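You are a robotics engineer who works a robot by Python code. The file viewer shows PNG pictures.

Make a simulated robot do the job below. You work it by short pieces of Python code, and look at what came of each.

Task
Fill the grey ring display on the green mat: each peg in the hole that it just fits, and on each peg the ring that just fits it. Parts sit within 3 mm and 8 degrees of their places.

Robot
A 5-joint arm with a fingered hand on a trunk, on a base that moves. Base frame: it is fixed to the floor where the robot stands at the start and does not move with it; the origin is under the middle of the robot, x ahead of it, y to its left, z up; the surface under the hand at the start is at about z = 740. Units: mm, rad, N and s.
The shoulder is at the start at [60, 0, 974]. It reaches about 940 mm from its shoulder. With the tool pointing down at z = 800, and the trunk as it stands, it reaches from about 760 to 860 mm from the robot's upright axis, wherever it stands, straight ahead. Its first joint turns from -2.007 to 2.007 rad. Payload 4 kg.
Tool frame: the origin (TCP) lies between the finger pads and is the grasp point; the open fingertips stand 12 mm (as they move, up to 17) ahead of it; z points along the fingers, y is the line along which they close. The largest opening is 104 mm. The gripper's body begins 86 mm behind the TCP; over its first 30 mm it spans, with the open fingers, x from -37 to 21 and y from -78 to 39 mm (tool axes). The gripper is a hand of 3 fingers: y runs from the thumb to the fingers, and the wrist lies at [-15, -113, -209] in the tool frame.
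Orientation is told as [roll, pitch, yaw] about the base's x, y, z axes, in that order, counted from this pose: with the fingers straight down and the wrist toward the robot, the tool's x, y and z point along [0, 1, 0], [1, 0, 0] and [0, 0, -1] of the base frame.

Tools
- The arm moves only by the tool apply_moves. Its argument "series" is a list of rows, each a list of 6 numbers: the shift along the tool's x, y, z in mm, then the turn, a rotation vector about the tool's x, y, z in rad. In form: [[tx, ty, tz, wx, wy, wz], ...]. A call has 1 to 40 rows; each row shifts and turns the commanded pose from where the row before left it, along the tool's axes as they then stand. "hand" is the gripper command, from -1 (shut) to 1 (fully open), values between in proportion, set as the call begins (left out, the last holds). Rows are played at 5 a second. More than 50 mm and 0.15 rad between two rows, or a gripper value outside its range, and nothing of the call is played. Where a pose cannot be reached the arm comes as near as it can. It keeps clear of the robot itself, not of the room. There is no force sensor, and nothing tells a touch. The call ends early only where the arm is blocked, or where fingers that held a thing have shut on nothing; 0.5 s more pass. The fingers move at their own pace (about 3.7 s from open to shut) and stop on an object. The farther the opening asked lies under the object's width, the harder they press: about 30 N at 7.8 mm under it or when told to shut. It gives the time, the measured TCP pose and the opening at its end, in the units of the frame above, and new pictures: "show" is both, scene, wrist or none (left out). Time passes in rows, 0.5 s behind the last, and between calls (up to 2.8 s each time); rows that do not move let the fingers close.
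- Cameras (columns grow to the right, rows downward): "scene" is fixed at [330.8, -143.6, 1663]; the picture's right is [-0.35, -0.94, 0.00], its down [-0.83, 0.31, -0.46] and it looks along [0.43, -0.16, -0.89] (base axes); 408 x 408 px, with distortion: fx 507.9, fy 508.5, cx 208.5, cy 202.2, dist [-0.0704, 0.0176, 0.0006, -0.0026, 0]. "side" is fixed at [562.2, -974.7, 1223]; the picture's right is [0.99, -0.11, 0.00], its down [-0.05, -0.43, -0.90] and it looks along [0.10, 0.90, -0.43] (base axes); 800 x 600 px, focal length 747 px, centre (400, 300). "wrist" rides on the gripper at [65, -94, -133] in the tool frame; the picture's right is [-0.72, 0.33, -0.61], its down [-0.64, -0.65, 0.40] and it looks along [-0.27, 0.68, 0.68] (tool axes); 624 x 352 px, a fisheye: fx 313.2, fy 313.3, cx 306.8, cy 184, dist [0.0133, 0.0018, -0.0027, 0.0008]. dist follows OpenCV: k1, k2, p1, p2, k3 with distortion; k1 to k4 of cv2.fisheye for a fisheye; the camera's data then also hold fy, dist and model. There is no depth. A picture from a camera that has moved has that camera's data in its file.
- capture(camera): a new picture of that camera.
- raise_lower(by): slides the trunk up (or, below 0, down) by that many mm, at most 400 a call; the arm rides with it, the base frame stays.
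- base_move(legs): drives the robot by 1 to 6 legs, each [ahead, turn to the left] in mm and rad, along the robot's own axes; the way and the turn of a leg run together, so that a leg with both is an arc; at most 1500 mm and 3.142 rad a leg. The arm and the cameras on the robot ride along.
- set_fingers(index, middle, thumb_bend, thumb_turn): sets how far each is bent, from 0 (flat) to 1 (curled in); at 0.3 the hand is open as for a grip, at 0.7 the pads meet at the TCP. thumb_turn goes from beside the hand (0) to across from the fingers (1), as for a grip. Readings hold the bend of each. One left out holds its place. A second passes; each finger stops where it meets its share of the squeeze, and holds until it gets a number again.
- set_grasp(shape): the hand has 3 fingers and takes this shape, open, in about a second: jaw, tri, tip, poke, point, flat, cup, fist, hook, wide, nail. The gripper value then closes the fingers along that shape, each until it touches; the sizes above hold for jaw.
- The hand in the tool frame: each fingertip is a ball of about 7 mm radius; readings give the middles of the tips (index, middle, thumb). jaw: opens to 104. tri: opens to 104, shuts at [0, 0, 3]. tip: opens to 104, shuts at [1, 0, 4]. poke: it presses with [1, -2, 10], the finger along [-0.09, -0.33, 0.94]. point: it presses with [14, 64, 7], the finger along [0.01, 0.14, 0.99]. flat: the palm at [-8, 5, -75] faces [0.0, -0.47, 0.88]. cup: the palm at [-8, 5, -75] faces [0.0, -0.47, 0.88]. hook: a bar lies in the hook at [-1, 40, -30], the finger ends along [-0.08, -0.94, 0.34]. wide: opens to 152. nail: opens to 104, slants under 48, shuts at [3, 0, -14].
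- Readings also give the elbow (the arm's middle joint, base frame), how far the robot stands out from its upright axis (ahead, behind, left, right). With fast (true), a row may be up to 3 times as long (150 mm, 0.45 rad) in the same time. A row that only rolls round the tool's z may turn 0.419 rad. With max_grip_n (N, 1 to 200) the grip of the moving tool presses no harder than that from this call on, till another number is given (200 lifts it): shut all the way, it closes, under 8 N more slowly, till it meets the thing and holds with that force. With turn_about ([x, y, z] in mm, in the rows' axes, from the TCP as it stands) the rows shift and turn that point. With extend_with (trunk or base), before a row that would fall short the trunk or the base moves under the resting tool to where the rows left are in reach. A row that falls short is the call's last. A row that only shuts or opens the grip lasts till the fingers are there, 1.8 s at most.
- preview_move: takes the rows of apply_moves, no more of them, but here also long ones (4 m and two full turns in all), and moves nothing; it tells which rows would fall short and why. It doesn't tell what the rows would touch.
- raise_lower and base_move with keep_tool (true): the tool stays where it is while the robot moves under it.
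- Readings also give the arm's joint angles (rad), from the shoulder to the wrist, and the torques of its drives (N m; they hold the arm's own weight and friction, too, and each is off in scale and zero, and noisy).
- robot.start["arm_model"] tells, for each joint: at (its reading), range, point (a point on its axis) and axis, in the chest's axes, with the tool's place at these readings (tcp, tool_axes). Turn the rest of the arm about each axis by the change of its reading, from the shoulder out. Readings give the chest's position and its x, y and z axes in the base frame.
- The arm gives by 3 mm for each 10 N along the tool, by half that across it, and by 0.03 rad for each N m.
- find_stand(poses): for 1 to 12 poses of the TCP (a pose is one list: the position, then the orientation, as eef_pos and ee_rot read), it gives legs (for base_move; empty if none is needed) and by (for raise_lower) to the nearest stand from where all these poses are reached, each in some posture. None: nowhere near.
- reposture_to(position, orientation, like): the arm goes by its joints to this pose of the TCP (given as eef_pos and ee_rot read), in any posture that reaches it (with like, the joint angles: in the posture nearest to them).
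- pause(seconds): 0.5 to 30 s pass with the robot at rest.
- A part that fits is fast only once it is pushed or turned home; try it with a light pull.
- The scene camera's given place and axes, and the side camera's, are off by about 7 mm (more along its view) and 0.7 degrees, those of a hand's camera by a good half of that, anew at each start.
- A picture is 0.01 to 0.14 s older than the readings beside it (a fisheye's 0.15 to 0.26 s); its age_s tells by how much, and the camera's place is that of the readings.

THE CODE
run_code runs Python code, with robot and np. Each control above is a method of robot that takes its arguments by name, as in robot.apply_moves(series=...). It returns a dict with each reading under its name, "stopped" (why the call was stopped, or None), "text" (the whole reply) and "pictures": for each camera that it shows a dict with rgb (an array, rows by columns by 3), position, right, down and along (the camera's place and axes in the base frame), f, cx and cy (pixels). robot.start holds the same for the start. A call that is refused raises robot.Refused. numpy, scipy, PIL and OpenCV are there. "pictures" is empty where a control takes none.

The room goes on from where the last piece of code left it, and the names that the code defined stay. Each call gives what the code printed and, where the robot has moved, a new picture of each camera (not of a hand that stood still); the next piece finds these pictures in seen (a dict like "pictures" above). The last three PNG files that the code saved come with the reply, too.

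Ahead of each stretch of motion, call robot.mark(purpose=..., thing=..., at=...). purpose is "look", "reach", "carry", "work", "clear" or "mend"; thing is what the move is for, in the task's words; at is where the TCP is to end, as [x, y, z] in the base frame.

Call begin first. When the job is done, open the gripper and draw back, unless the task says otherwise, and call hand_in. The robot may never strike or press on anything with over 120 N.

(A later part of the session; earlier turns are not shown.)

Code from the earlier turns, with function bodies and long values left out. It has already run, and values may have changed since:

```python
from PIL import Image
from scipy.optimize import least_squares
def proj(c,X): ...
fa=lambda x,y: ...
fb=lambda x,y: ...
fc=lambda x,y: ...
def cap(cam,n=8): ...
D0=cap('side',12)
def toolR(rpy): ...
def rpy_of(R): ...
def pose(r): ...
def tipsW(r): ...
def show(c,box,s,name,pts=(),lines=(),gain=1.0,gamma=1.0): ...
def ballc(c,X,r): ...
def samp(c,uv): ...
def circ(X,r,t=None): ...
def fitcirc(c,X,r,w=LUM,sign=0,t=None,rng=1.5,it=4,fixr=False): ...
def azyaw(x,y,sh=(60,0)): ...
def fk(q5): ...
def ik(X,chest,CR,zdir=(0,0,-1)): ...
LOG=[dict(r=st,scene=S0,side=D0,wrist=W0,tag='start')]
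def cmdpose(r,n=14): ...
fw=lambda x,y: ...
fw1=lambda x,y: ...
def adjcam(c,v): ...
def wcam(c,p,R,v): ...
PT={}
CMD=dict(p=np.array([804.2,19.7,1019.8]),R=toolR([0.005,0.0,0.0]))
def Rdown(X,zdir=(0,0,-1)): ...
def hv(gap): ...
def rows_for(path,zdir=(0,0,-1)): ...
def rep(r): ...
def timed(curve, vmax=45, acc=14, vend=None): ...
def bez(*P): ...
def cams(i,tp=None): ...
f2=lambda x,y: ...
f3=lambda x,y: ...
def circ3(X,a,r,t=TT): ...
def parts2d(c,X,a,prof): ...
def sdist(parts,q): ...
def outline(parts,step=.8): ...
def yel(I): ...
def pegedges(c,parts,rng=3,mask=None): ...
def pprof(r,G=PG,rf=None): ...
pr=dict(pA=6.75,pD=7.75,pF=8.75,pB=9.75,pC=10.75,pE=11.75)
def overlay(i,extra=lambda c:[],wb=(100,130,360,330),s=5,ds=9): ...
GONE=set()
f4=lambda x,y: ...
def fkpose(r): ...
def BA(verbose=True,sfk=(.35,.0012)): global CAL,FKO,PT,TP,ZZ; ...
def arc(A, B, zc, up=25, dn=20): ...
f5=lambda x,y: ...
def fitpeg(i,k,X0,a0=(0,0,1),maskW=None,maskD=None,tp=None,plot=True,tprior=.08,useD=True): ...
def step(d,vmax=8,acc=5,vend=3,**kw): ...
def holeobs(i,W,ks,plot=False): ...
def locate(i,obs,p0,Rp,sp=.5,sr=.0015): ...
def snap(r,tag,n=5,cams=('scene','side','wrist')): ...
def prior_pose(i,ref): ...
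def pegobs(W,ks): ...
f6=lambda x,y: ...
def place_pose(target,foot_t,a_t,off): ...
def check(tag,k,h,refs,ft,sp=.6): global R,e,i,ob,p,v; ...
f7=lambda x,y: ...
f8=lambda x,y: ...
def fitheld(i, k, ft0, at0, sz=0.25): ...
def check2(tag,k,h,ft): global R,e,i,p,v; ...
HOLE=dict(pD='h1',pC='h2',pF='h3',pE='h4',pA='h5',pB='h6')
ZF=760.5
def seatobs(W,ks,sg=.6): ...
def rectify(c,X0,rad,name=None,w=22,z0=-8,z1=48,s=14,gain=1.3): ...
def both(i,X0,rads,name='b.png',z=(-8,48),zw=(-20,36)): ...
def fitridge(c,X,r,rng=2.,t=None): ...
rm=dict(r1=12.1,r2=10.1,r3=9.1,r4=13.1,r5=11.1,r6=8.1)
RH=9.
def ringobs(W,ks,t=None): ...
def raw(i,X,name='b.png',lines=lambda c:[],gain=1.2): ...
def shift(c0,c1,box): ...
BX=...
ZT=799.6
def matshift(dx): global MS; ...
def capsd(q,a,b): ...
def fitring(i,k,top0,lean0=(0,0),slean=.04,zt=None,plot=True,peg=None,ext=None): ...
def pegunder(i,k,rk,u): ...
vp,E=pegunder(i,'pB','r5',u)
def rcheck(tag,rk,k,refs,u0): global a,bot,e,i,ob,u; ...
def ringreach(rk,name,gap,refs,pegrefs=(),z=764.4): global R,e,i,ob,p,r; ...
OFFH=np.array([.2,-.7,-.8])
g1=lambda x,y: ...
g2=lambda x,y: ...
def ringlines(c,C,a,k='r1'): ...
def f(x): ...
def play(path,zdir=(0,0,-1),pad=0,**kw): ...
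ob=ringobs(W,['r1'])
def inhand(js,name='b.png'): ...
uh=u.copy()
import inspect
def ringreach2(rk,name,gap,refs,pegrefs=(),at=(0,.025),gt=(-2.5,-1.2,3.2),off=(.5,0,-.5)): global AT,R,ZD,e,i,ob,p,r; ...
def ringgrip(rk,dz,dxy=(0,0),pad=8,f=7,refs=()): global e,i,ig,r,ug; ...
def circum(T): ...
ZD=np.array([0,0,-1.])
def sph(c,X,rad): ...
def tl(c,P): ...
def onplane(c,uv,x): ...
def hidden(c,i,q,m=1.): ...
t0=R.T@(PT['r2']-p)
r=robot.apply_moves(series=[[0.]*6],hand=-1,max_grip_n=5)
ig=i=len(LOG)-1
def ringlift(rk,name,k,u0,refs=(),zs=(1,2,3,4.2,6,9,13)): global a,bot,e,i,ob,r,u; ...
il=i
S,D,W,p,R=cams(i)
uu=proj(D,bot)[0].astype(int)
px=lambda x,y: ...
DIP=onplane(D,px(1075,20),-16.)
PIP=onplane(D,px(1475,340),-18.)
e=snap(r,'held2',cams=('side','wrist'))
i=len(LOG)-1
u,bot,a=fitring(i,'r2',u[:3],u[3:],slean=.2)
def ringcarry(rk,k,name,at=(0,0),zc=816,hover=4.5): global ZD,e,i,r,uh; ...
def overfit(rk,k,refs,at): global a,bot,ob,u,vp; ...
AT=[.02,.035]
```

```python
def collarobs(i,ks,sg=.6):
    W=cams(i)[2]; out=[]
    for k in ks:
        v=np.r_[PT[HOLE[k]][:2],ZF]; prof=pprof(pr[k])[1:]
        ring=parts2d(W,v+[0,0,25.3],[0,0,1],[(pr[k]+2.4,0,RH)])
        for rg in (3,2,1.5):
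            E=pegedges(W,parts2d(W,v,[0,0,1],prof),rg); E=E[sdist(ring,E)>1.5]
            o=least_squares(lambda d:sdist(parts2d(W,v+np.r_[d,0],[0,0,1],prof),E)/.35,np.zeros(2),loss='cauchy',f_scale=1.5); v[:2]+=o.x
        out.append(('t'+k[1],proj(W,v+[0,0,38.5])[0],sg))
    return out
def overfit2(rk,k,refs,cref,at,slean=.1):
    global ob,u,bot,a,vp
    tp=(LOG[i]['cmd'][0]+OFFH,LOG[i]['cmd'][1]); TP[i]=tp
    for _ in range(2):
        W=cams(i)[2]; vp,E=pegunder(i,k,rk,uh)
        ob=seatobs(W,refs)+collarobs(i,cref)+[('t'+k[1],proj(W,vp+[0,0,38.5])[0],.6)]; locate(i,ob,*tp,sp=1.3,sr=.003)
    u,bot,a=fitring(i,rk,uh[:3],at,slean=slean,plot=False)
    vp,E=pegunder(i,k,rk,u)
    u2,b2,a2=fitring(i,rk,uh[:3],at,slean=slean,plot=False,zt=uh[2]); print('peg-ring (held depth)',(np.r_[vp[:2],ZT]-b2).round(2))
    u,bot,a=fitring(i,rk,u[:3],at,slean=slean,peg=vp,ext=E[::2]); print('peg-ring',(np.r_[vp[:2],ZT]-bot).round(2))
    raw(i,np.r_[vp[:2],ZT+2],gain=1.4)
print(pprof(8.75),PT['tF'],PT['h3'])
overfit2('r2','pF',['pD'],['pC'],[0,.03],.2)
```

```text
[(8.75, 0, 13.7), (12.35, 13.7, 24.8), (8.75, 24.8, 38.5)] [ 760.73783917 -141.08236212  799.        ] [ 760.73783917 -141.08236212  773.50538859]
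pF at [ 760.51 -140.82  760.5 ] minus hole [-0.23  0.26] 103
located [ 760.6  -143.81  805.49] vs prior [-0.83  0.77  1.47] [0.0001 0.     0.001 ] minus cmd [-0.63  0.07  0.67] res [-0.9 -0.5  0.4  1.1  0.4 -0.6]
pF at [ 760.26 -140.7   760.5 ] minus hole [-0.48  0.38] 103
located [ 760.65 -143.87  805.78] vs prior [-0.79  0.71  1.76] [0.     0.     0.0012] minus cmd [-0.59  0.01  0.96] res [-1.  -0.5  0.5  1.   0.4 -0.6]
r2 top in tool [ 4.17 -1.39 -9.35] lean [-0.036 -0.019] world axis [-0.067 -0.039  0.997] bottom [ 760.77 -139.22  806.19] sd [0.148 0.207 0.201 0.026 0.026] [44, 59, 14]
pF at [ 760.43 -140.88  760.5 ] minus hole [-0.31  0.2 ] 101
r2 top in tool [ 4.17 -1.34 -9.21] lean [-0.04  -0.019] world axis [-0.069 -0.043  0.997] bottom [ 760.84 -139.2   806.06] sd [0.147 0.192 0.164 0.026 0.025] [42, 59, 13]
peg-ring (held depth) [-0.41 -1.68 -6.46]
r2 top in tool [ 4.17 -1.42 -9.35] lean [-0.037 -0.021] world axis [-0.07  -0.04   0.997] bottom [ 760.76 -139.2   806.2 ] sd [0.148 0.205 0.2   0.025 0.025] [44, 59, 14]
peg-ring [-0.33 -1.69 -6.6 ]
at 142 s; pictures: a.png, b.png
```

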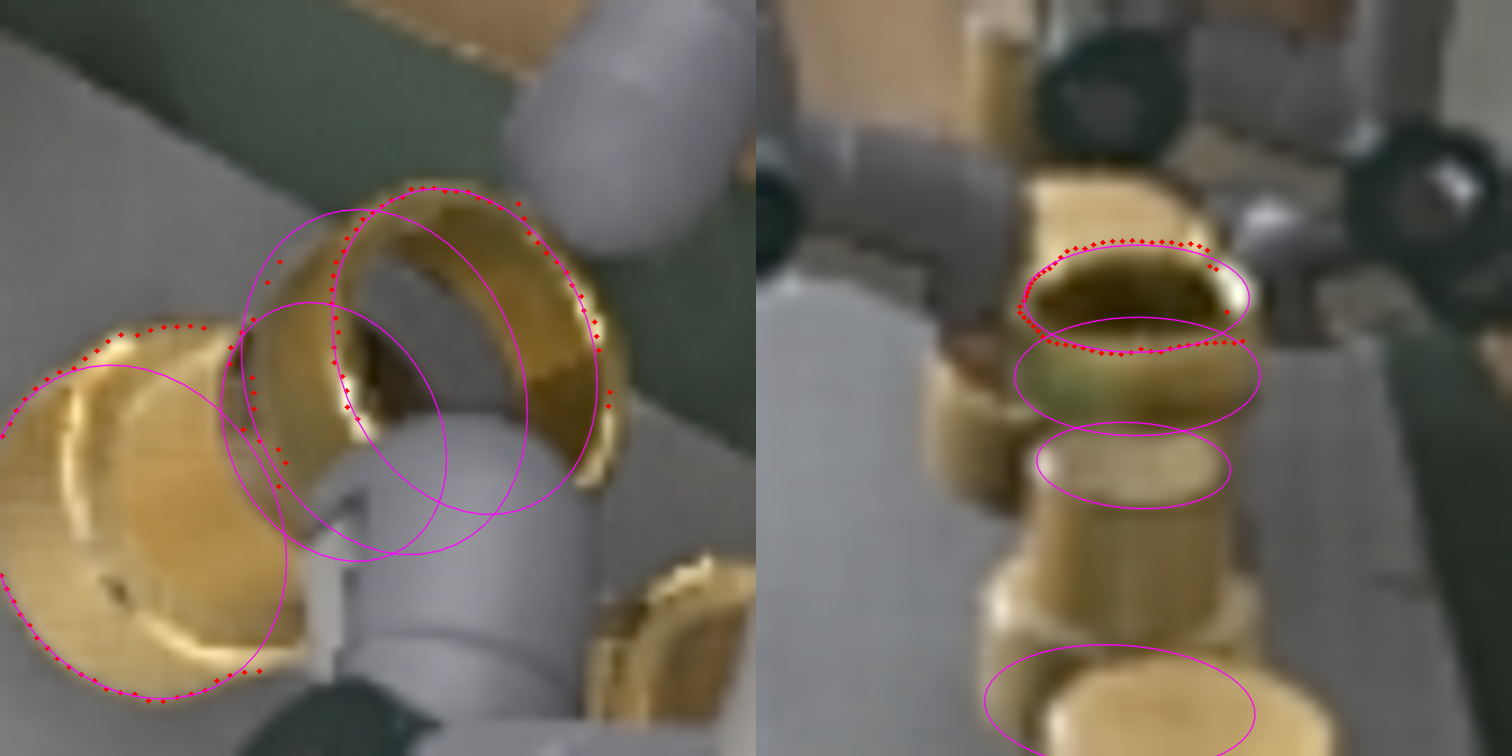

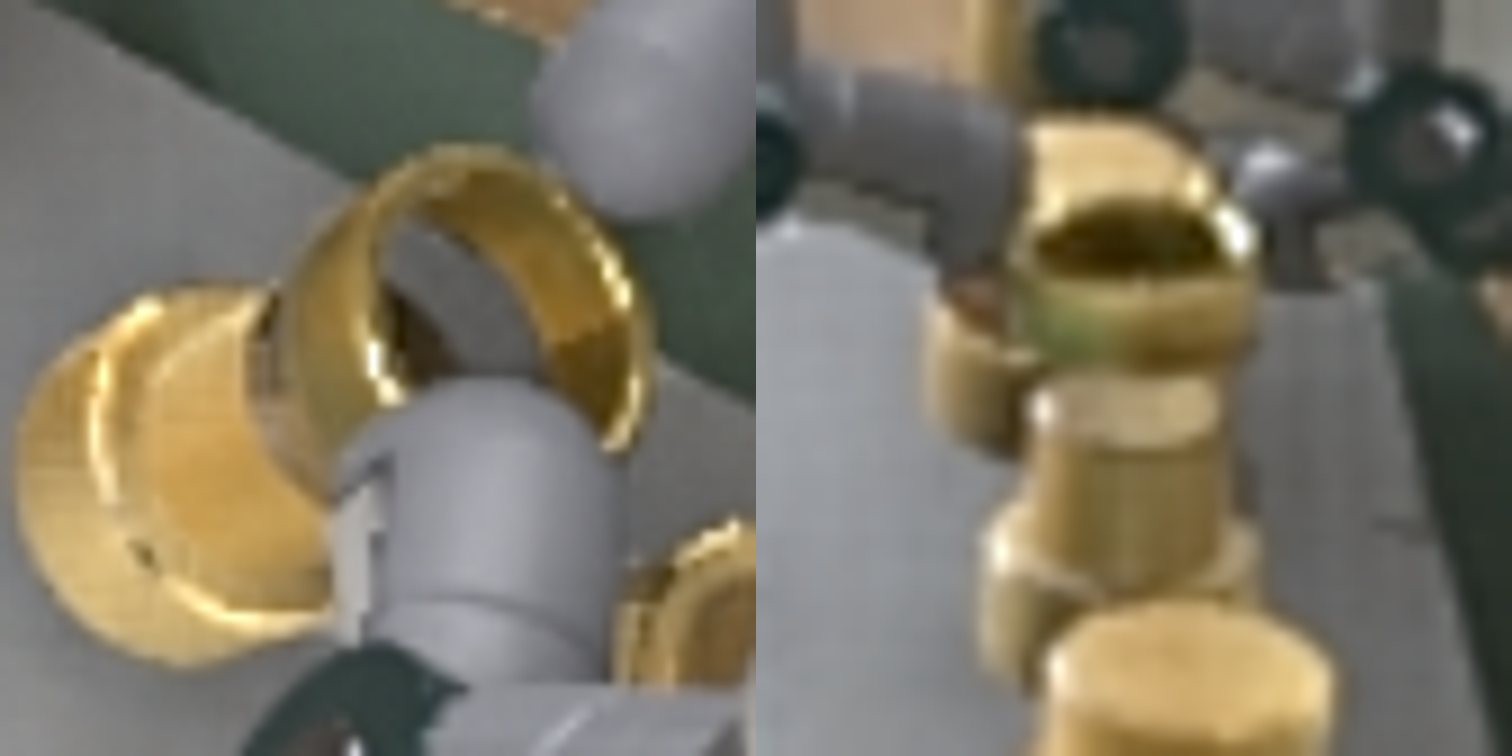

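```python
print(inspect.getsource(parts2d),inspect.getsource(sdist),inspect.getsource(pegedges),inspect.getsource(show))
ims=[]
for j in (67,69,71):
    ims.append(show(LOG[j]['wrist'],(268,216,326,274),11,None,gamma=.7,gain=1.3))
Image.fromarray(np.concatenate(ims,1)).save('a.png'); print(i)
```

```text
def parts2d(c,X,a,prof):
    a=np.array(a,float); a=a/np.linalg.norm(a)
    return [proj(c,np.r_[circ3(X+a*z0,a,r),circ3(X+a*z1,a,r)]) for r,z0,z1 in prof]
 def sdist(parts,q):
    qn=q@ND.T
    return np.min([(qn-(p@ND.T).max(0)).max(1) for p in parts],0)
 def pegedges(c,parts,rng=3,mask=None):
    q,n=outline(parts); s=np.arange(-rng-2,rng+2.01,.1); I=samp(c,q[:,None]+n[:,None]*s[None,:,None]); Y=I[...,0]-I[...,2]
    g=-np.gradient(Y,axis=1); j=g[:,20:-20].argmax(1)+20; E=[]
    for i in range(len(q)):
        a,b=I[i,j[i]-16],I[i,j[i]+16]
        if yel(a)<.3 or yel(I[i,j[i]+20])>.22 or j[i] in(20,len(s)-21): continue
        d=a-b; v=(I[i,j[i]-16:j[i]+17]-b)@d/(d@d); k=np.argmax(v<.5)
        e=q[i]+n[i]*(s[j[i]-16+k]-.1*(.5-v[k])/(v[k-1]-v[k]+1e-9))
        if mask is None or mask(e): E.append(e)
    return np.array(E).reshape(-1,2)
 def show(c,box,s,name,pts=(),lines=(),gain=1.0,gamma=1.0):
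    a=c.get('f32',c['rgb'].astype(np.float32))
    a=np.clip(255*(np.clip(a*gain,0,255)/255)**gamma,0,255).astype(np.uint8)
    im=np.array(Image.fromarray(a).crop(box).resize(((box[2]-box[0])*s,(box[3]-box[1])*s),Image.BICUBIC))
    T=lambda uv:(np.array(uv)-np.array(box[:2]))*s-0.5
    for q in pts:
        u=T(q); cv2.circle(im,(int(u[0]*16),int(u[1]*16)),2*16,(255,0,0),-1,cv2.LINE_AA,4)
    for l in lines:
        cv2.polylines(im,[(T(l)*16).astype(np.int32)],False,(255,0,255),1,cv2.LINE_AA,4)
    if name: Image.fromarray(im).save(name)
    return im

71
at 142 s; pictures: a.png
```

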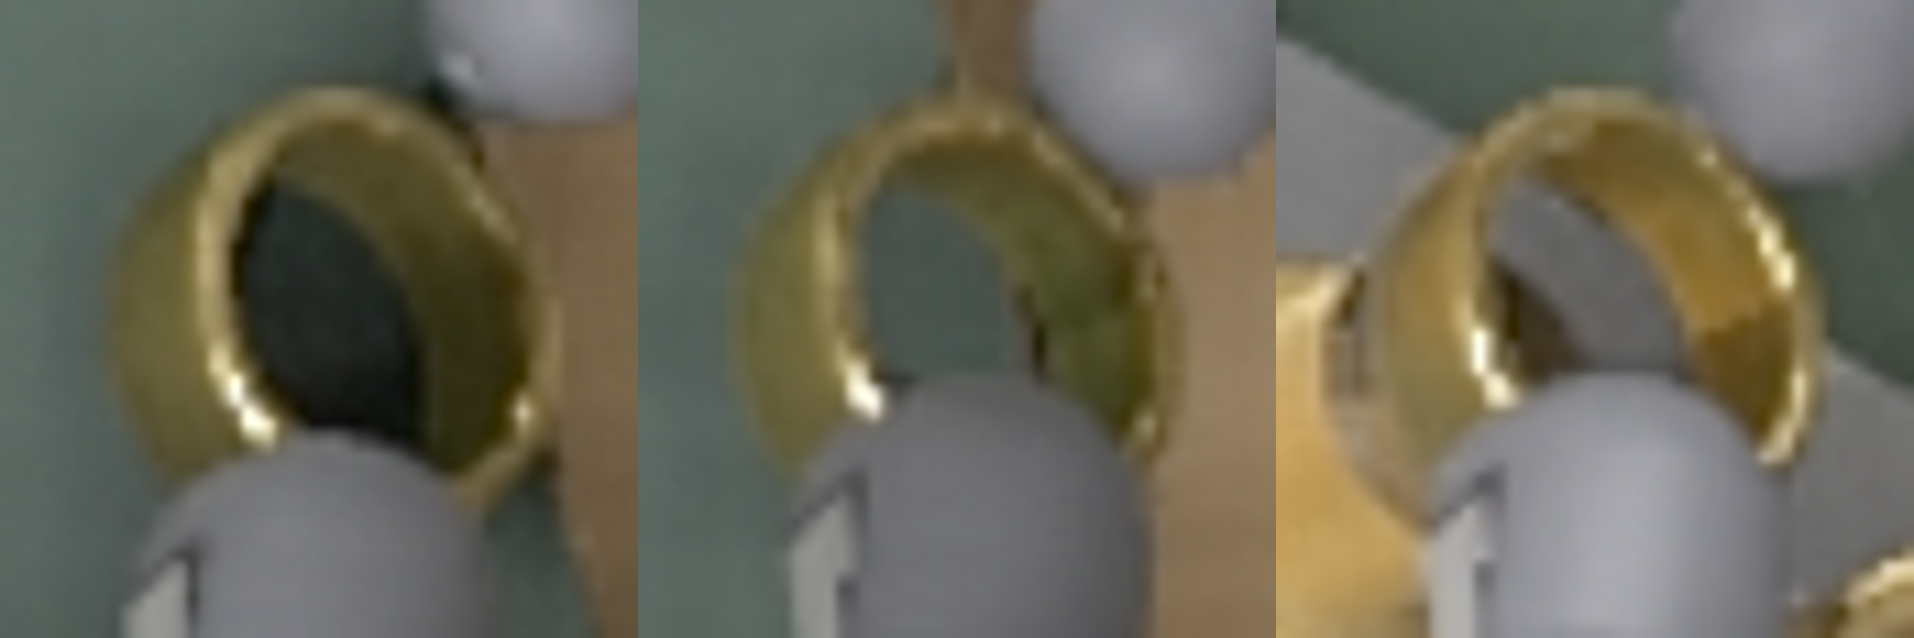

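```python
DIM=np.array([.95,-.95,.4,8.4,.5,8.2])
def rfeat(c,p,R,u,k,dim):
    a=R@np.r_[u[3:5],-1]; a/=np.linalg.norm(a); top=p+R@u[:3]
    O=parts2d(c,top,-a,[(rm[k]+dim[0],dim[2],dim[3])])
    It=[proj(c,circ3(top-a*dim[4],a,rm[k]+dim[1]))]; Ib=[proj(c,circ3(top-a*dim[5],a,rm[k]+dim[1]))]
    return O,It,Ib
def edges(c,q,n,rg,minc=14):
    s=np.arange(-rg-1.2,rg+1.21,.1); I=samp(c,q[:,None]+n[:,None]*s[None,:,None])
    Y=I[...,0]-I[...,2]; g=-np.gradient(Y,axis=1); j=g[:,12:-12].argmax(1)+12; E=[]
    for m in range(len(q)):
        a,b=I[m,j[m]-12],I[m,j[m]+12]; d=a-b
        if j[m] in(12,len(s)-13) or d[0]-d[2]<minc*.5: continue
        v=(I[m,j[m]-12:j[m]+13]-b)@d/(d@d); k=len(v)-1-np.argmax(v[::-1]>.5)
        if k>=len(v)-1: continue
        E.append(q[m]+n[m]*(s[j[m]-12+k]+.1*(v[k]-.5)/(v[k]-v[k+1]+1e-9)))
    return np.array(E).reshape(-1,2)
def fitout(j,k,u,dim=None,freedim=False,zt=None,sz=.3,slean=.3,name='a.png',edges=edges):
    S,D,W,p,R=cams(j); dim=DIM.copy() if dim is None else np.array(dim); u=np.array(u,float); up=u.copy(); dim0=dim.copy()
    for rg in (2,1.5,1.2):
        F=rfeat(W,p,R,u,k,dim); M=[]
        for m in range(3):
            q,n=outline(F[m]); ok=~hidden(W,j,q,1.5)
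            if m: ok&=sdist(F[3-m],q)<-2; n=-n
            M.append(edges(W,q[ok],n[ok],rg))
        def f(x):
            F=rfeat(W,p,R,x[:5],k,x[5:] if freedim else dim)
            return np.concatenate([sdist(F[m],M[m])/.4 for m in range(3)]+[(x[3:5]-up[3:])/slean]*4+[[(x[2]-(up[2] if zt is None else zt))/sz]*4]+([(x[5:]-dim0)/.6] if freedim else []))
        o=least_squares(f,np.r_[u,dim] if freedim else u,loss='cauchy',f_scale=1.5,x_scale=[1,1,1,.05,.05]+[1]*6*freedim); u=o.x[:5]
        if freedim: dim=o.x[5:]
    F=rfeat(W,p,R,u,k,dim); a=R@np.r_[u[3:5],-1]; a/=np.linalg.norm(a); bot=p+R@u[:3]-a*RH
    print(j,k,'u',u.round(3),'dim',dim.round(2),'axis',a.round(3),'bottom',bot.round(2),[len(m) for m in M],'rms',np.std(o.fun).round(2))
    uu=proj(W,p+R@u[:3])[0].astype(int)
    im=show(W,(uu[0]-31,uu[1]-27,uu[0]+27,uu[1]+31),11,name,np.concatenate(M),[outline(F[0])[0],F[1][0],F[2][0]],gamma=.7,gain=1.3)
    return u,bot,a,dim,im
p,R=TP[67]; t67=R.T@(PT['r2']-p)
o1=fitout(67,'r2',np.r_[t67,0,0],freedim=True,slean=.002,sz=.1)
p,R=TP[66]; o0=fitout(66,'r2',np.r_[R.T@(PT['r2']-p),0,0],freedim=True,slean=.002,sz=.1)
DIM=(o1[3]+o0[3])/2
o1=fitout(67,'r2',np.r_[t67,0,0]); o68=fitout(68,'r2',np.r_[t67,0,0])
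o2=fitout(69,'r2',[3.3,-1.5,-9.2,.02,.03]); o3=fitout(71,'r2',[3.3,-1.5,-9.2,.02,.03])
Image.fromarray(np.concatenate([o1[4],o2[4],o3[4]],1)).save('a.png'); print(np.r_[vp[:2],ZT]-o3[1])
```

```text
67 r2 u [  3.205  -1.76  -10.932   0.     -0.   ] dim [ 0.68 -1.25 -0.22  8.55  0.86  8.19] axis [ 0. -0.  1.] bottom [ 788.93 -479.55  751.15] [90, 24, 34] rms 0.88
66 r2 u [ 2.002  0.256 12.642  0.     0.   ] dim [ 0.82 -1.23  0.14  8.51  0.75  8.12] axis [0. 0. 1.] bottom [ 789.15 -479.84  751.15] [105, 35, 32] rms 0.76
67 r2 u [ 3.1920e+00 -1.6950e+00 -1.0889e+01  7.0000e-03  6.0000e-03] dim [ 0.75 -1.24 -0.04  8.53  0.81  8.16] axis [0.009 0.001 1.   ] bottom [ 788.89 -479.62  751.11] [89, 24, 34] rms 0.89
68 r2 u [ 3.2820e+00 -2.2840e+00 -1.1148e+01  8.0000e-03  5.0000e-03] dim [ 0.75 -1.24 -0.04  8.53  0.81  8.16] axis [0.009 0.003 1.   ] bottom [ 788.53 -479.22  751.39] [93, 20, 28] rms 0.83
69 r2 u [ 3.082 -1.111 -9.199  0.029  0.026] dim [ 0.75 -1.24 -0.04  8.53  0.81  8.16] axis [0.039 0.006 0.999] bottom [ 789.22 -479.69  762.3 ] [83, 19, 21] rms 1.08
71 r2 u [ 3.52  -0.802 -9.124  0.07   0.028] dim [ 0.75 -1.24 -0.04  8.53  0.81  8.16] axis [0.009 0.048 0.999] bottom [ 760.47 -140.79  805.96] [91, 19, 30] rms 1.2
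[-0.03707686 -0.09264351 -6.35895607]
at 142 s; pictures: a.png
```

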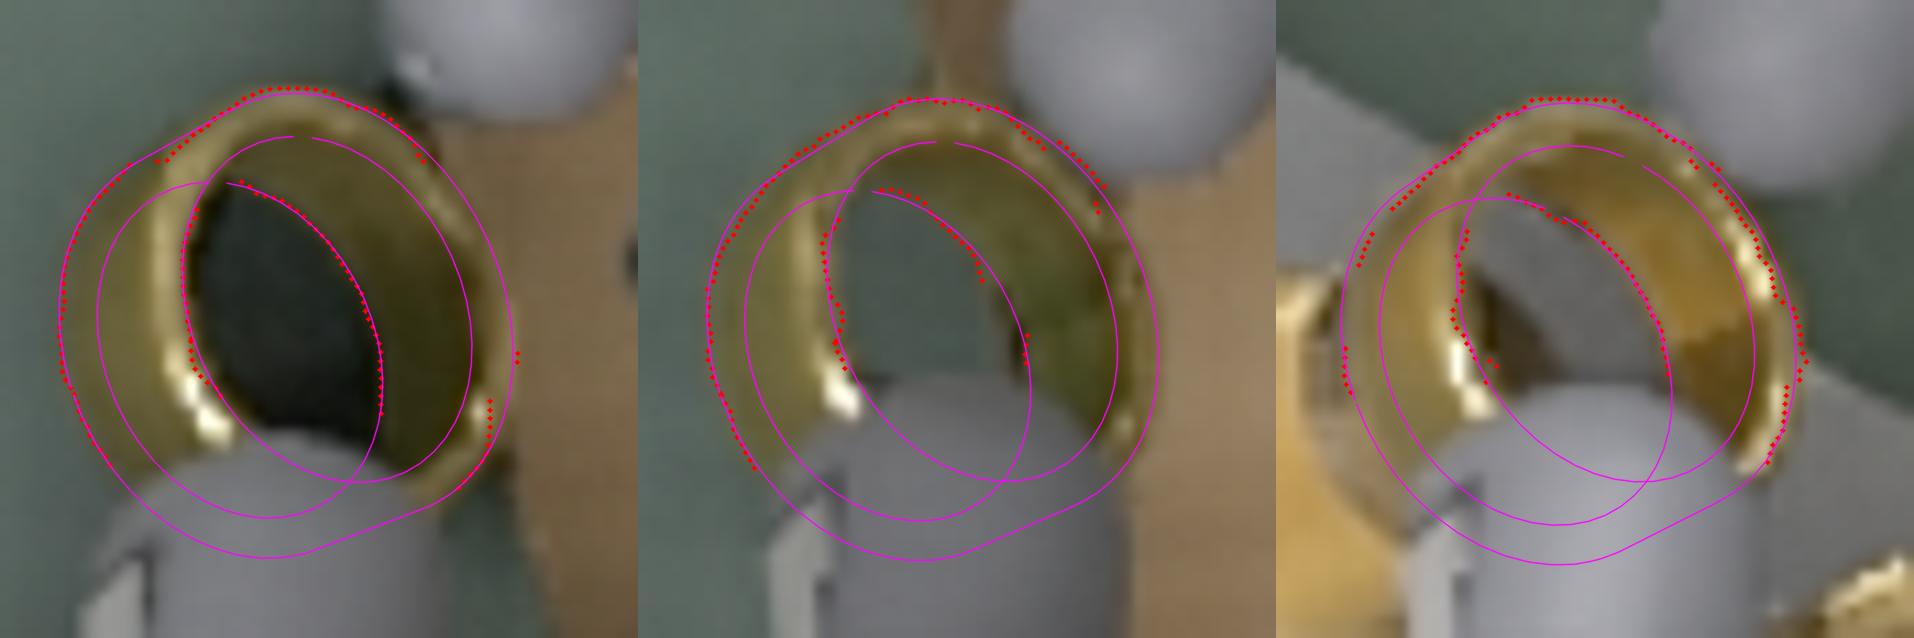

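```python
def ncheck(tag,rk,k,refs,cref,edges=edges,ridge=True):
    global i,e,u,bot,a,ob
    e=snap(r,tag,cams=('side','wrist')); i=len(LOG)-1
    tp=prior_pose(i,i-1); TP[i]=tp
    for _ in range(2):
        W=cams(i)[2]; v_,E=pegunder(i,k,rk,u)
        ob=seatobs(W,refs)+collarobs(i,cref)+[('t'+k[1],proj(W,v_+[0,0,38.5])[0],.6)]; locate(i,ob,*tp,sp=.8,sr=.002)
    v_,E=pegunder(i,k,rk,u)
    u,bot,a,_,_=fitout(i,rk,u,edges=edges); print('peg-ring',(np.r_[v_[:2],ZT]-bot).round(2)); raw(i,bot,gain=1.4)
u=o3[0]; ih=i
step([-.15,-.3,-6.6],vmax=3,acc=2.5,vend=2,zdir=ZD,pad=2)
ncheck('onF','r2','pF',['pD'],['pC'])
```

```text
t 143.3 stopped None cmd [ 761.1 -144.2  798.2] [ 0.021 -0.034 -0.297] 
 meas [761.4, -145.6, 799.9] [0.021, -0.033, -0.299] fk [ 760.8 -144.4  798.9] [ 0.021 -0.033 -0.297] chest [121.2, 0.0, 972.8] 
 gap 16.9 [[2.8, 14.4, -12.3], [-9.4, -4.0, -53.7], [2.8, -17.2, -15.0]] 
 q [0.271, 0.557, 1.848, 0.058, 0.033] tq [-0.61, -13.65, 0.67, -5.07, 0.05, -1.06, 0.11]
pF at [ 759.8  -140.15  760.5 ] minus hole [-0.94  0.93] 96
located [ 760.87 -144.89  799.59] vs prior [ 0.37 -0.73  0.41] [-0.      0.      0.0003] minus cmd [-0.22 -0.72  1.37] res [-0.4 -0.1  0.8  0.9 -0.  -0.9]
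pF at [ 760.35 -141.07  760.5 ] minus hole [-0.39  0.02] 97
located [ 760.88 -144.9   799.67] vs prior [ 0.39 -0.74  0.48] [-0.      0.      0.0004] minus cmd [-0.2  -0.73  1.44] res [-0.4 -0.1  0.8  0.8  0.  -0.9]
pF at [ 760.39 -141.11  760.5 ] minus hole [-0.35 -0.03] 97
72 r2 u [ 3.611 -0.904 -9.128  0.058  0.015] dim [ 0.75 -1.24 -0.04  8.53  0.81  8.16] axis [-0.008  0.041  0.999] bottom [ 760.78 -141.65  799.84] [83, 18, 30] rms 1.21
peg-ring [-0.39  0.54 -0.24]
at 143 s; pictures: scene, wrist, side, a.png, b.png
```

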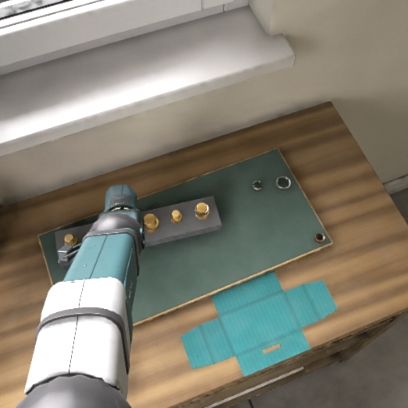

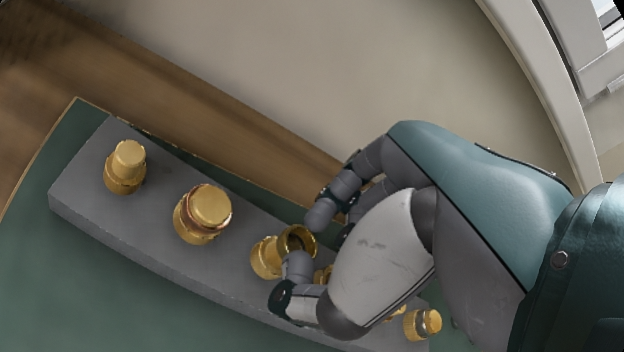

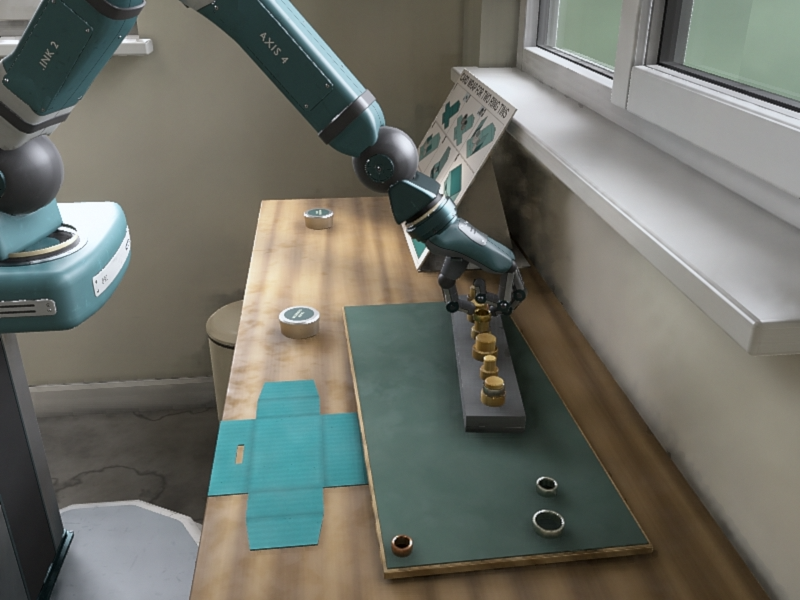

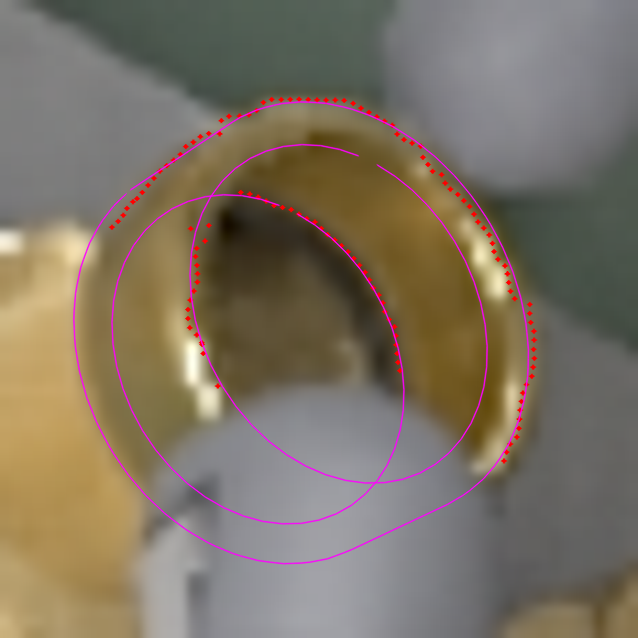

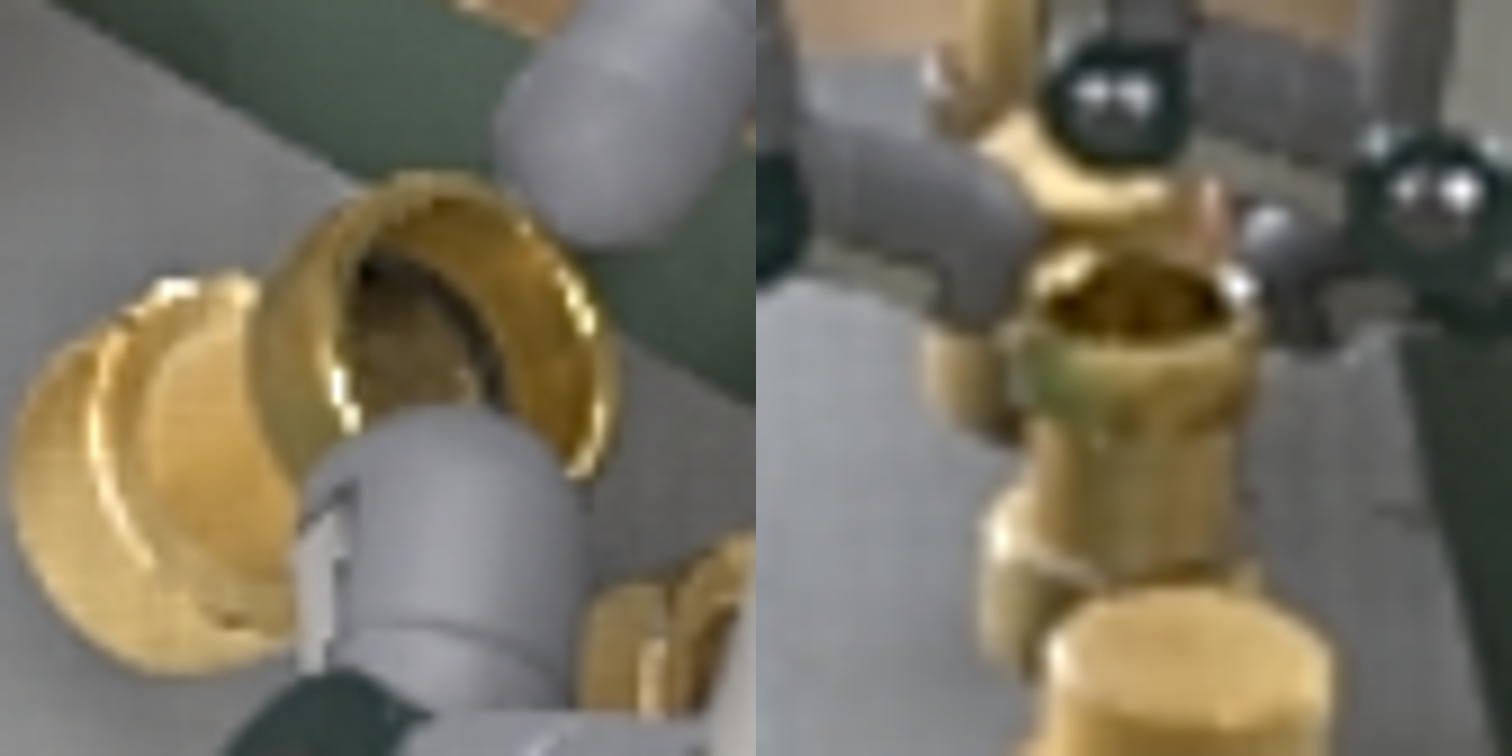

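```python
A=CMD['p'].copy(); d=np.array([-.3,.25,0])
r=play([A+d+[0,0,-.5],A+d+[0,0,-1.8],A+d+[0,0,-3.5]],ZD,pad=1)
ncheck('onF2','r2','pF',['pD'],['pC'])
```

```text
t 144.4 stopped None cmd [ 760.8 -143.9  794.7] [ 0.021 -0.034 -0.297] 
 meas [761.3, -143.7, 795.7] [0.02, -0.033, -0.296] fk [ 760.3 -143.1  795.5] [ 0.021 -0.033 -0.295] chest [121.2, 0.0, 972.8] 
 gap 16.9 [[2.8, 14.4, -12.3], [-9.4, -4.0, -53.7], [2.8, -17.2, -15.0]] 
 q [0.269, 0.562, 1.852, 0.049, 0.033] tq [-0.39, -13.98, 0.79, -5.17, 0.09, -0.97, 0.14]
pF at [ 760.15 -141.94  760.5 ] minus hole [-0.59 -0.86] 85
located [ 760.83 -143.85  796.25] vs prior [0.24 0.81 0.08] [-0.0001  0.      0.0004] minus cmd [0.05 0.08 1.52] res [-0.6 -0.3  0.4  0.8 -0.2 -0.9]
pF at [ 760.43 -141.17  760.5 ] minus hole [-0.31 -0.09] 85
located [ 760.84 -143.84  796.26] vs prior [0.25 0.81 0.09] [-0.0001  0.      0.0004] minus cmd [0.05 0.09 1.53] res [-0.6 -0.2  0.4  0.7 -0.1 -0.9]
pF at [ 760.44 -141.17  760.5 ] minus hole [-0.3  -0.09] 85
73 r2 u [ 3.788 -0.838 -9.121  0.09   0.068] dim [ 0.75 -1.24 -0.04  8.53  0.81  8.16] axis [0.052 0.056 0.997] bottom [ 760.31 -140.57  796.45] [80, 15, 0] rms 1.02
peg-ring [ 0.12 -0.6   3.15]
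at 144 s; pictures: scene, wrist, side, a.png, b.png
```

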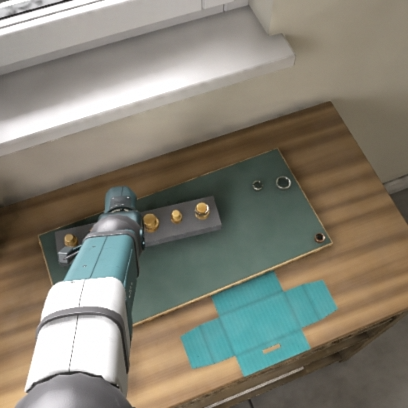

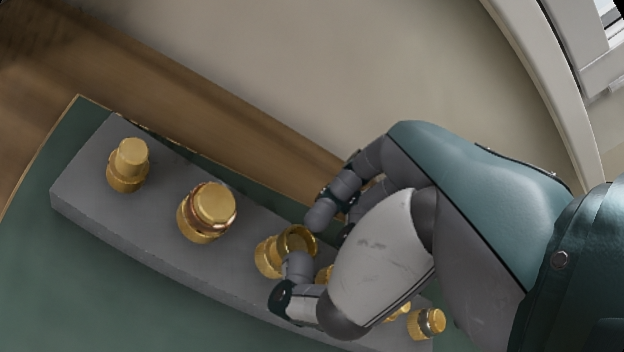

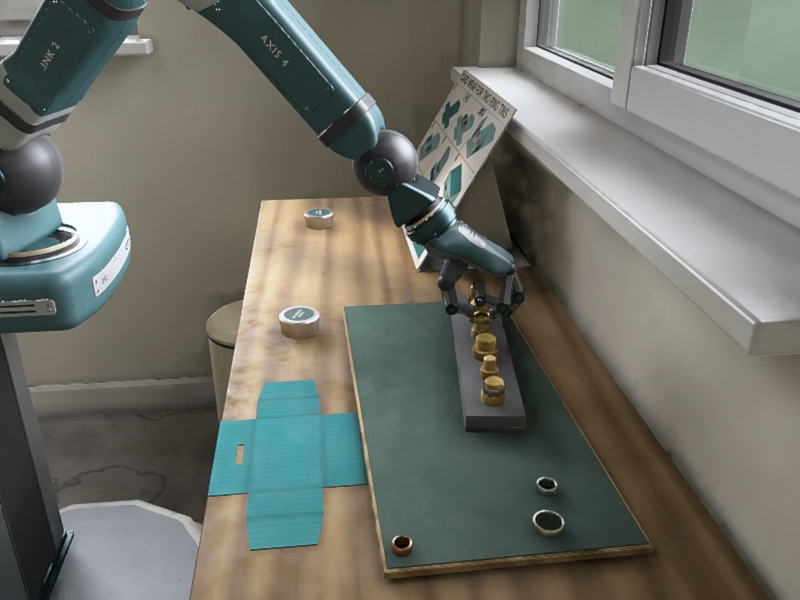

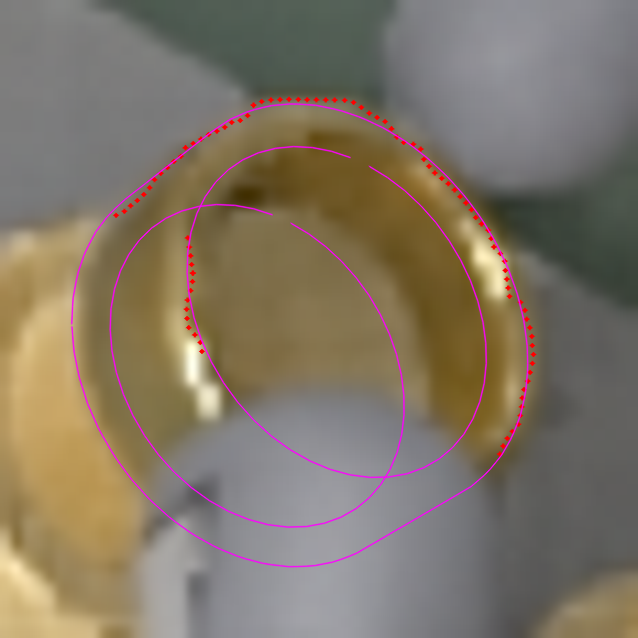

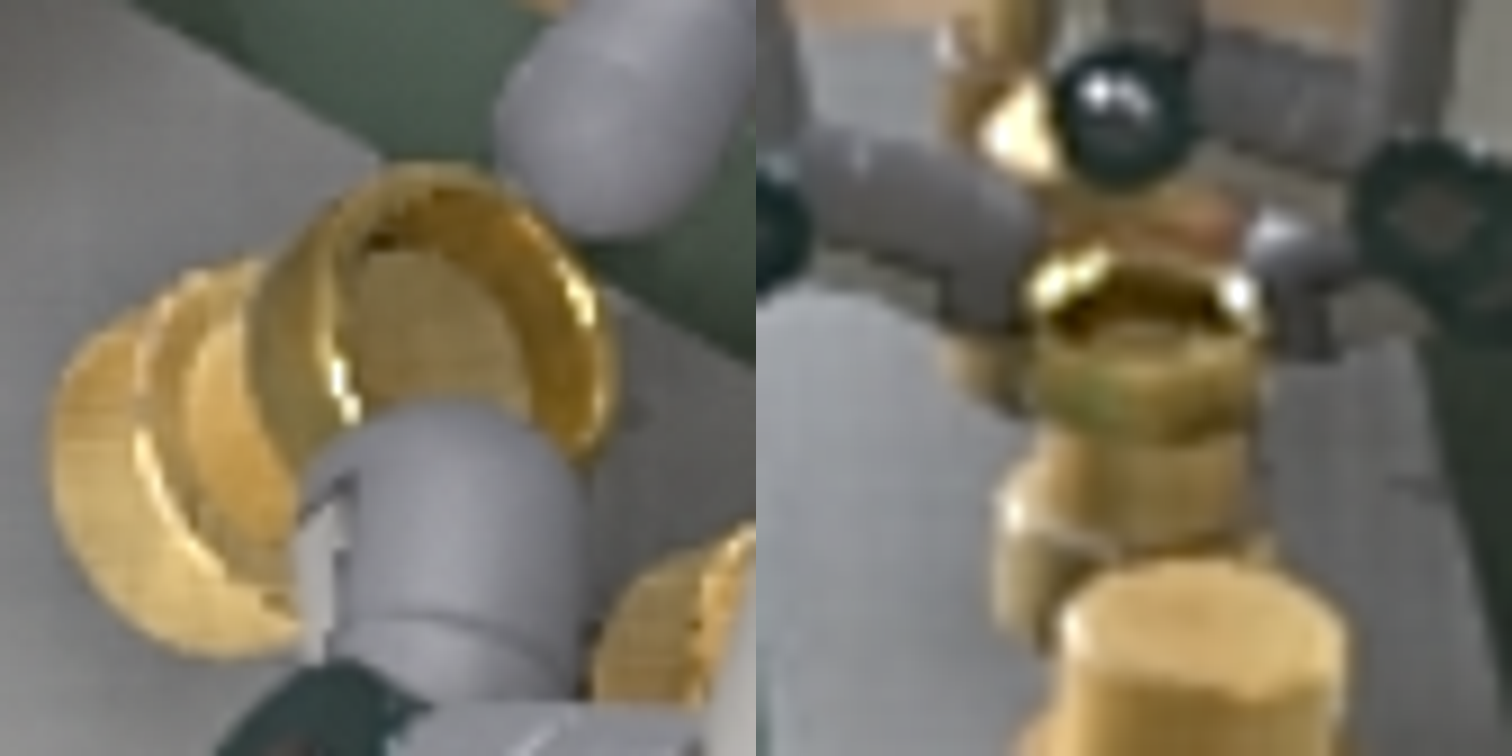

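```python
step([0,0,-8.3],vmax=3,acc=2.5,vend=2.5,zdir=ZD)
robot.mark(purpose='clear',thing='brass ring on its peg',at=[float(a) for a in CMD['p']])
r=robot.apply_moves(series=[[0.]*6],hand=hv(34)); rep(r)
e=snap(r,'r2rel',cams=('side','wrist')); i=len(LOG)-1
TP[i]=prior_pose(i,i-1); raw(i,np.r_[PT['h3'][:2],793])
```

```text
t 145.5 stopped None cmd [ 760.8 -143.9  786.4] [ 0.021 -0.034 -0.297] 
 meas [761.5, -143.7, 786.9] [0.02, -0.033, -0.296] fk [ 761.  -141.9  786.5] [ 0.022 -0.033 -0.295] chest [121.2, 0.0, 972.8] 
 gap 16.9 [[2.8, 14.4, -12.3], [-9.4, -4.0, -53.7], [2.8, -17.2, -15.0]] 
 q [0.267, 0.581, 1.852, 0.03, 0.035] tq [0.1, -13.7, 0.92, -4.77, 0.09, -1.21, 0.1]
t 146.6 stopped None cmd [ 760.8 -143.9  786.4] [ 0.021 -0.034 -0.297] 
 meas [761.3, -143.6, 787.0] [0.02, -0.033, -0.296] fk [ 761.  -141.9  786.5] [ 0.022 -0.033 -0.295] chest [121.2, 0.0, 972.8] 
 gap 33.7 [[2.1, 24.3, -14.5], [-9.3, -3.2, -48.6], [1.7, -24.8, -14.5]] 
 q [0.267, 0.581, 1.852, 0.03, 0.035] tq [-0.19, -13.73, 0.71, -5.06, 0.08, -1.11, 0.13]
at 147 s; pictures: scene, wrist, side, b.png
```

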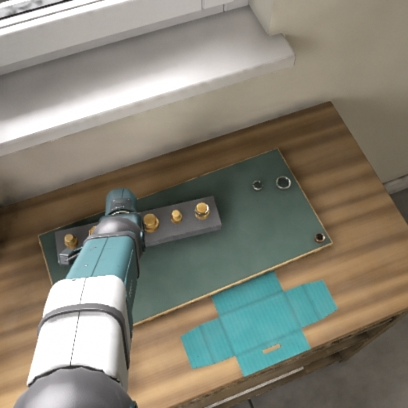

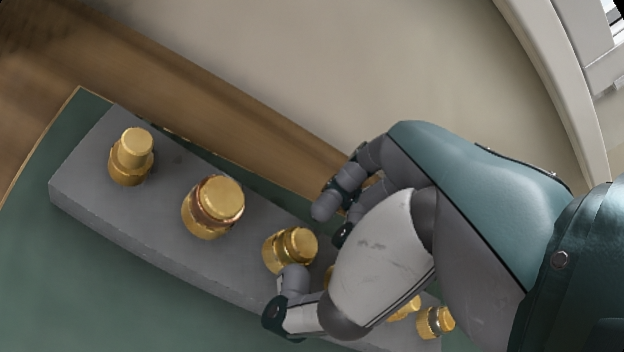

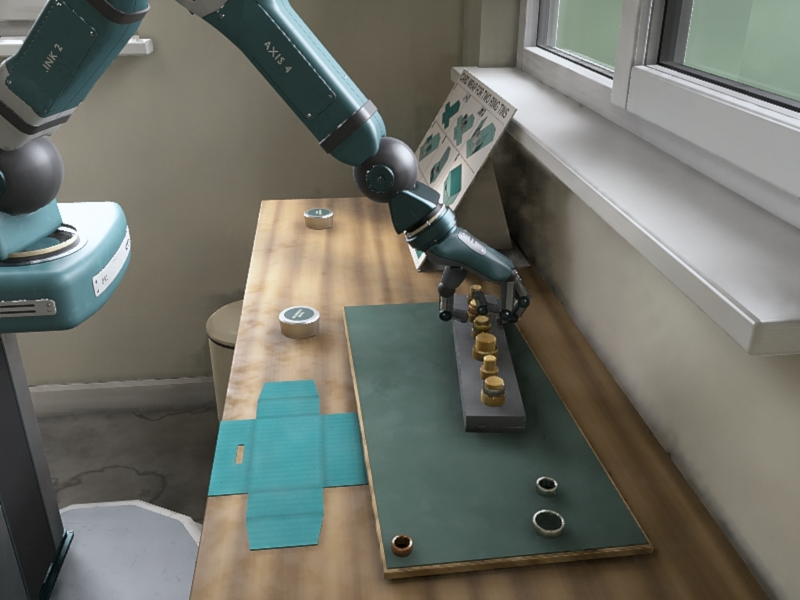

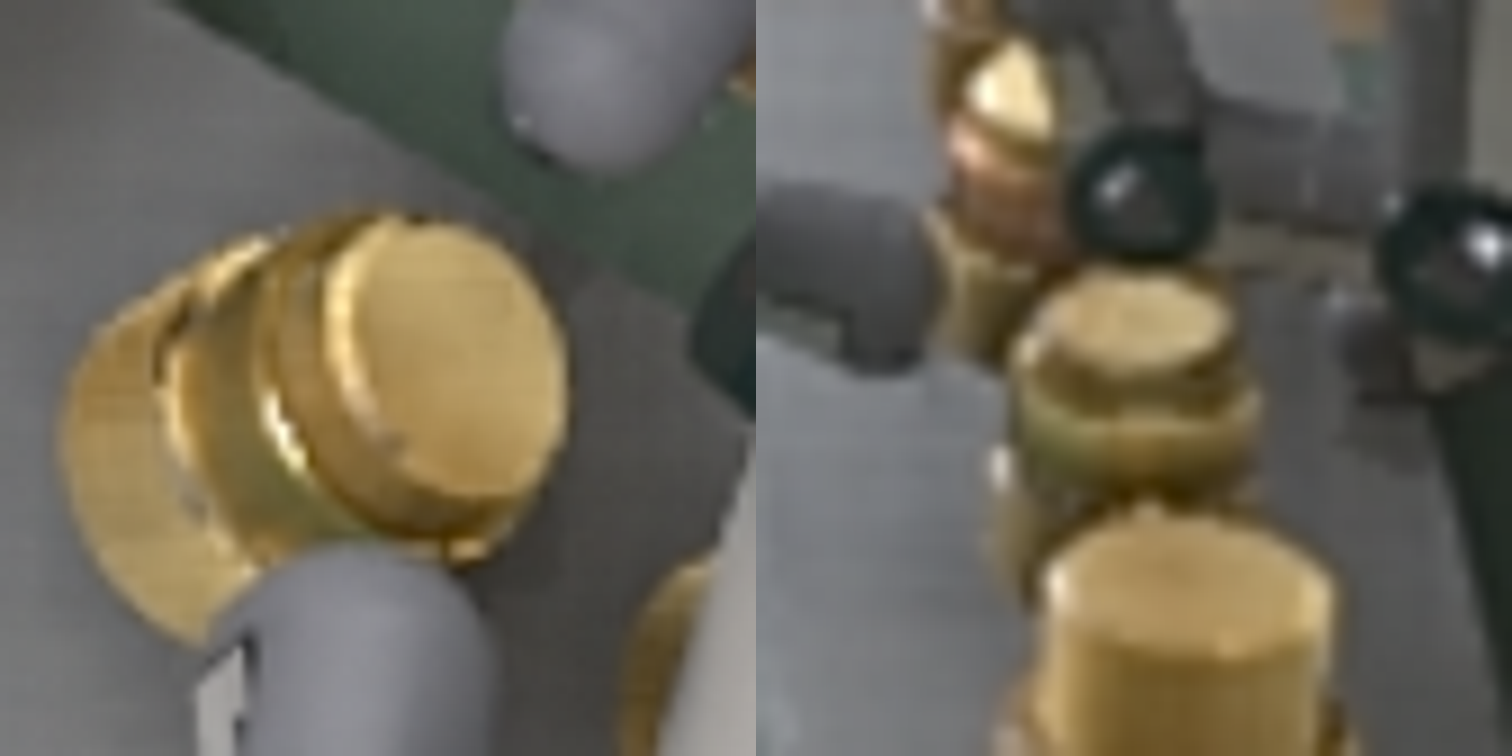

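```python
print(shift(LOG[56]['side'],LOG[i]['side'],(528,506,568,542)),shift(LOG[56]['side'],LOG[i]['side'],(532,473,560,498)),shift(LOG[56]['side'],LOG[i]['side'],(388,532,415,560)))
D=cams(i)[1]
for k in('r3','r4','r6'): print(k,PT[k].round(2),fitridge(D,PT[k],rm[k],2.,None)[0].round(2))
NG=np.array([2.7,-1.3,-10.9])
def nreach(rk,name,gap,off=(.7,0,.4),ztop=760.15):
    global r,e,i,ZD
    ZD=np.array([0,0,-1.])
    X,_=place_pose(np.r_[PT[rk][:2],ztop],NG,[0,0],np.array(off))
    robot.mark(purpose='reach',thing=name,at=[float(a) for a in X])
    path=timed(arc(CMD['p'],X,812,up=10,dn=32),vmax=46,acc=11,vend=4)
    pv=robot.preview_move(series=rows_for(path,ZD)[0]); print(len(path),pv['text'].split('\n')[0]); assert 'every row' in pv['text']
    r=play(path,ZD,hand=hv(gap),pad=2)
    e=snap(r,'at'+rk,cams=('side','wrist')); i=len(LOG)-1
    TP[i]=(CMD['p']+np.array(off),CMD['R'])
def nfit(rk,refs,pegrefs=(),crefs=()):
    global u,bot,a,t0
    W=cams(i)[2]; ob=ringobs(W,list(refs)+[rk])+seatobs(W,pegrefs)+collarobs(i,crefs)
    locate(i,ob,*TP[i],sp=.8,sr=.002)
    p,R=TP[i]; t0=R.T@(PT[rk]-p); print('ring top in tool',t0.round(2)); u,bot,a=fitring(i,rk,t0,[0,0],slean=.01); raw(i,bot,gain=1.4)
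nreach('r4','big silver ring',34); nfit('r4',['r3'])
```

```text
[0.36510701 0.05711584] [0.22551359 0.0043024 ] [0.33430779 0.15689791]
r3 [ 766.16 -417.85  760.65] [ 765.73 -418.84  760.65]
r4 [ 752.86 -467.79  760.65] [ 752.39 -468.89  760.65]
r6 [ 619.02 -481.01  760.65] [ 618.83 -481.25  760.65]
17 every row is in reach
t 150.5 stopped None cmd [ 751.4 -470.7  748.8] [ 0.    0.   -0.71] 
 meas [751.0, -470.2, 748.9] [0.002, -0.004, -0.715] fk [ 751.9 -470.1  748.7] [ 0.002 -0.004 -0.711] chest [121.2, -0.1, 972.8] 
 gap 33.7 [[2.1, 24.3, -14.5], [-9.3, -3.2, -48.6], [1.7, -24.8, -14.5]] 
 q [0.709, 1.016, 1.134, 0.342, 0.003] tq [-0.06, -17.57, 0.85, -5.75, 0.05, -0.94, 0.11]
located [ 752.28 -470.65  748.65] vs prior [ 0.2   0.03 -0.6 ] [-0.0001  0.      0.0005] minus cmd [ 0.9   0.03 -0.2 ] res [ 0.3  0.6 -0.5 -0.7]
ring top in tool [  2.55  -1.43 -12.  ]
r4 top in tool [  1.94  -1.06 -11.48] lean [-0.001 -0.007] world axis [-0.006  0.004  1.   ] bottom [ 752.8  -468.52  751.13] sd [0.15  0.162 0.181 0.009 0.015] [66, 37, 2]
at 151 s; pictures: scene, wrist, side, a.png, b.png
```

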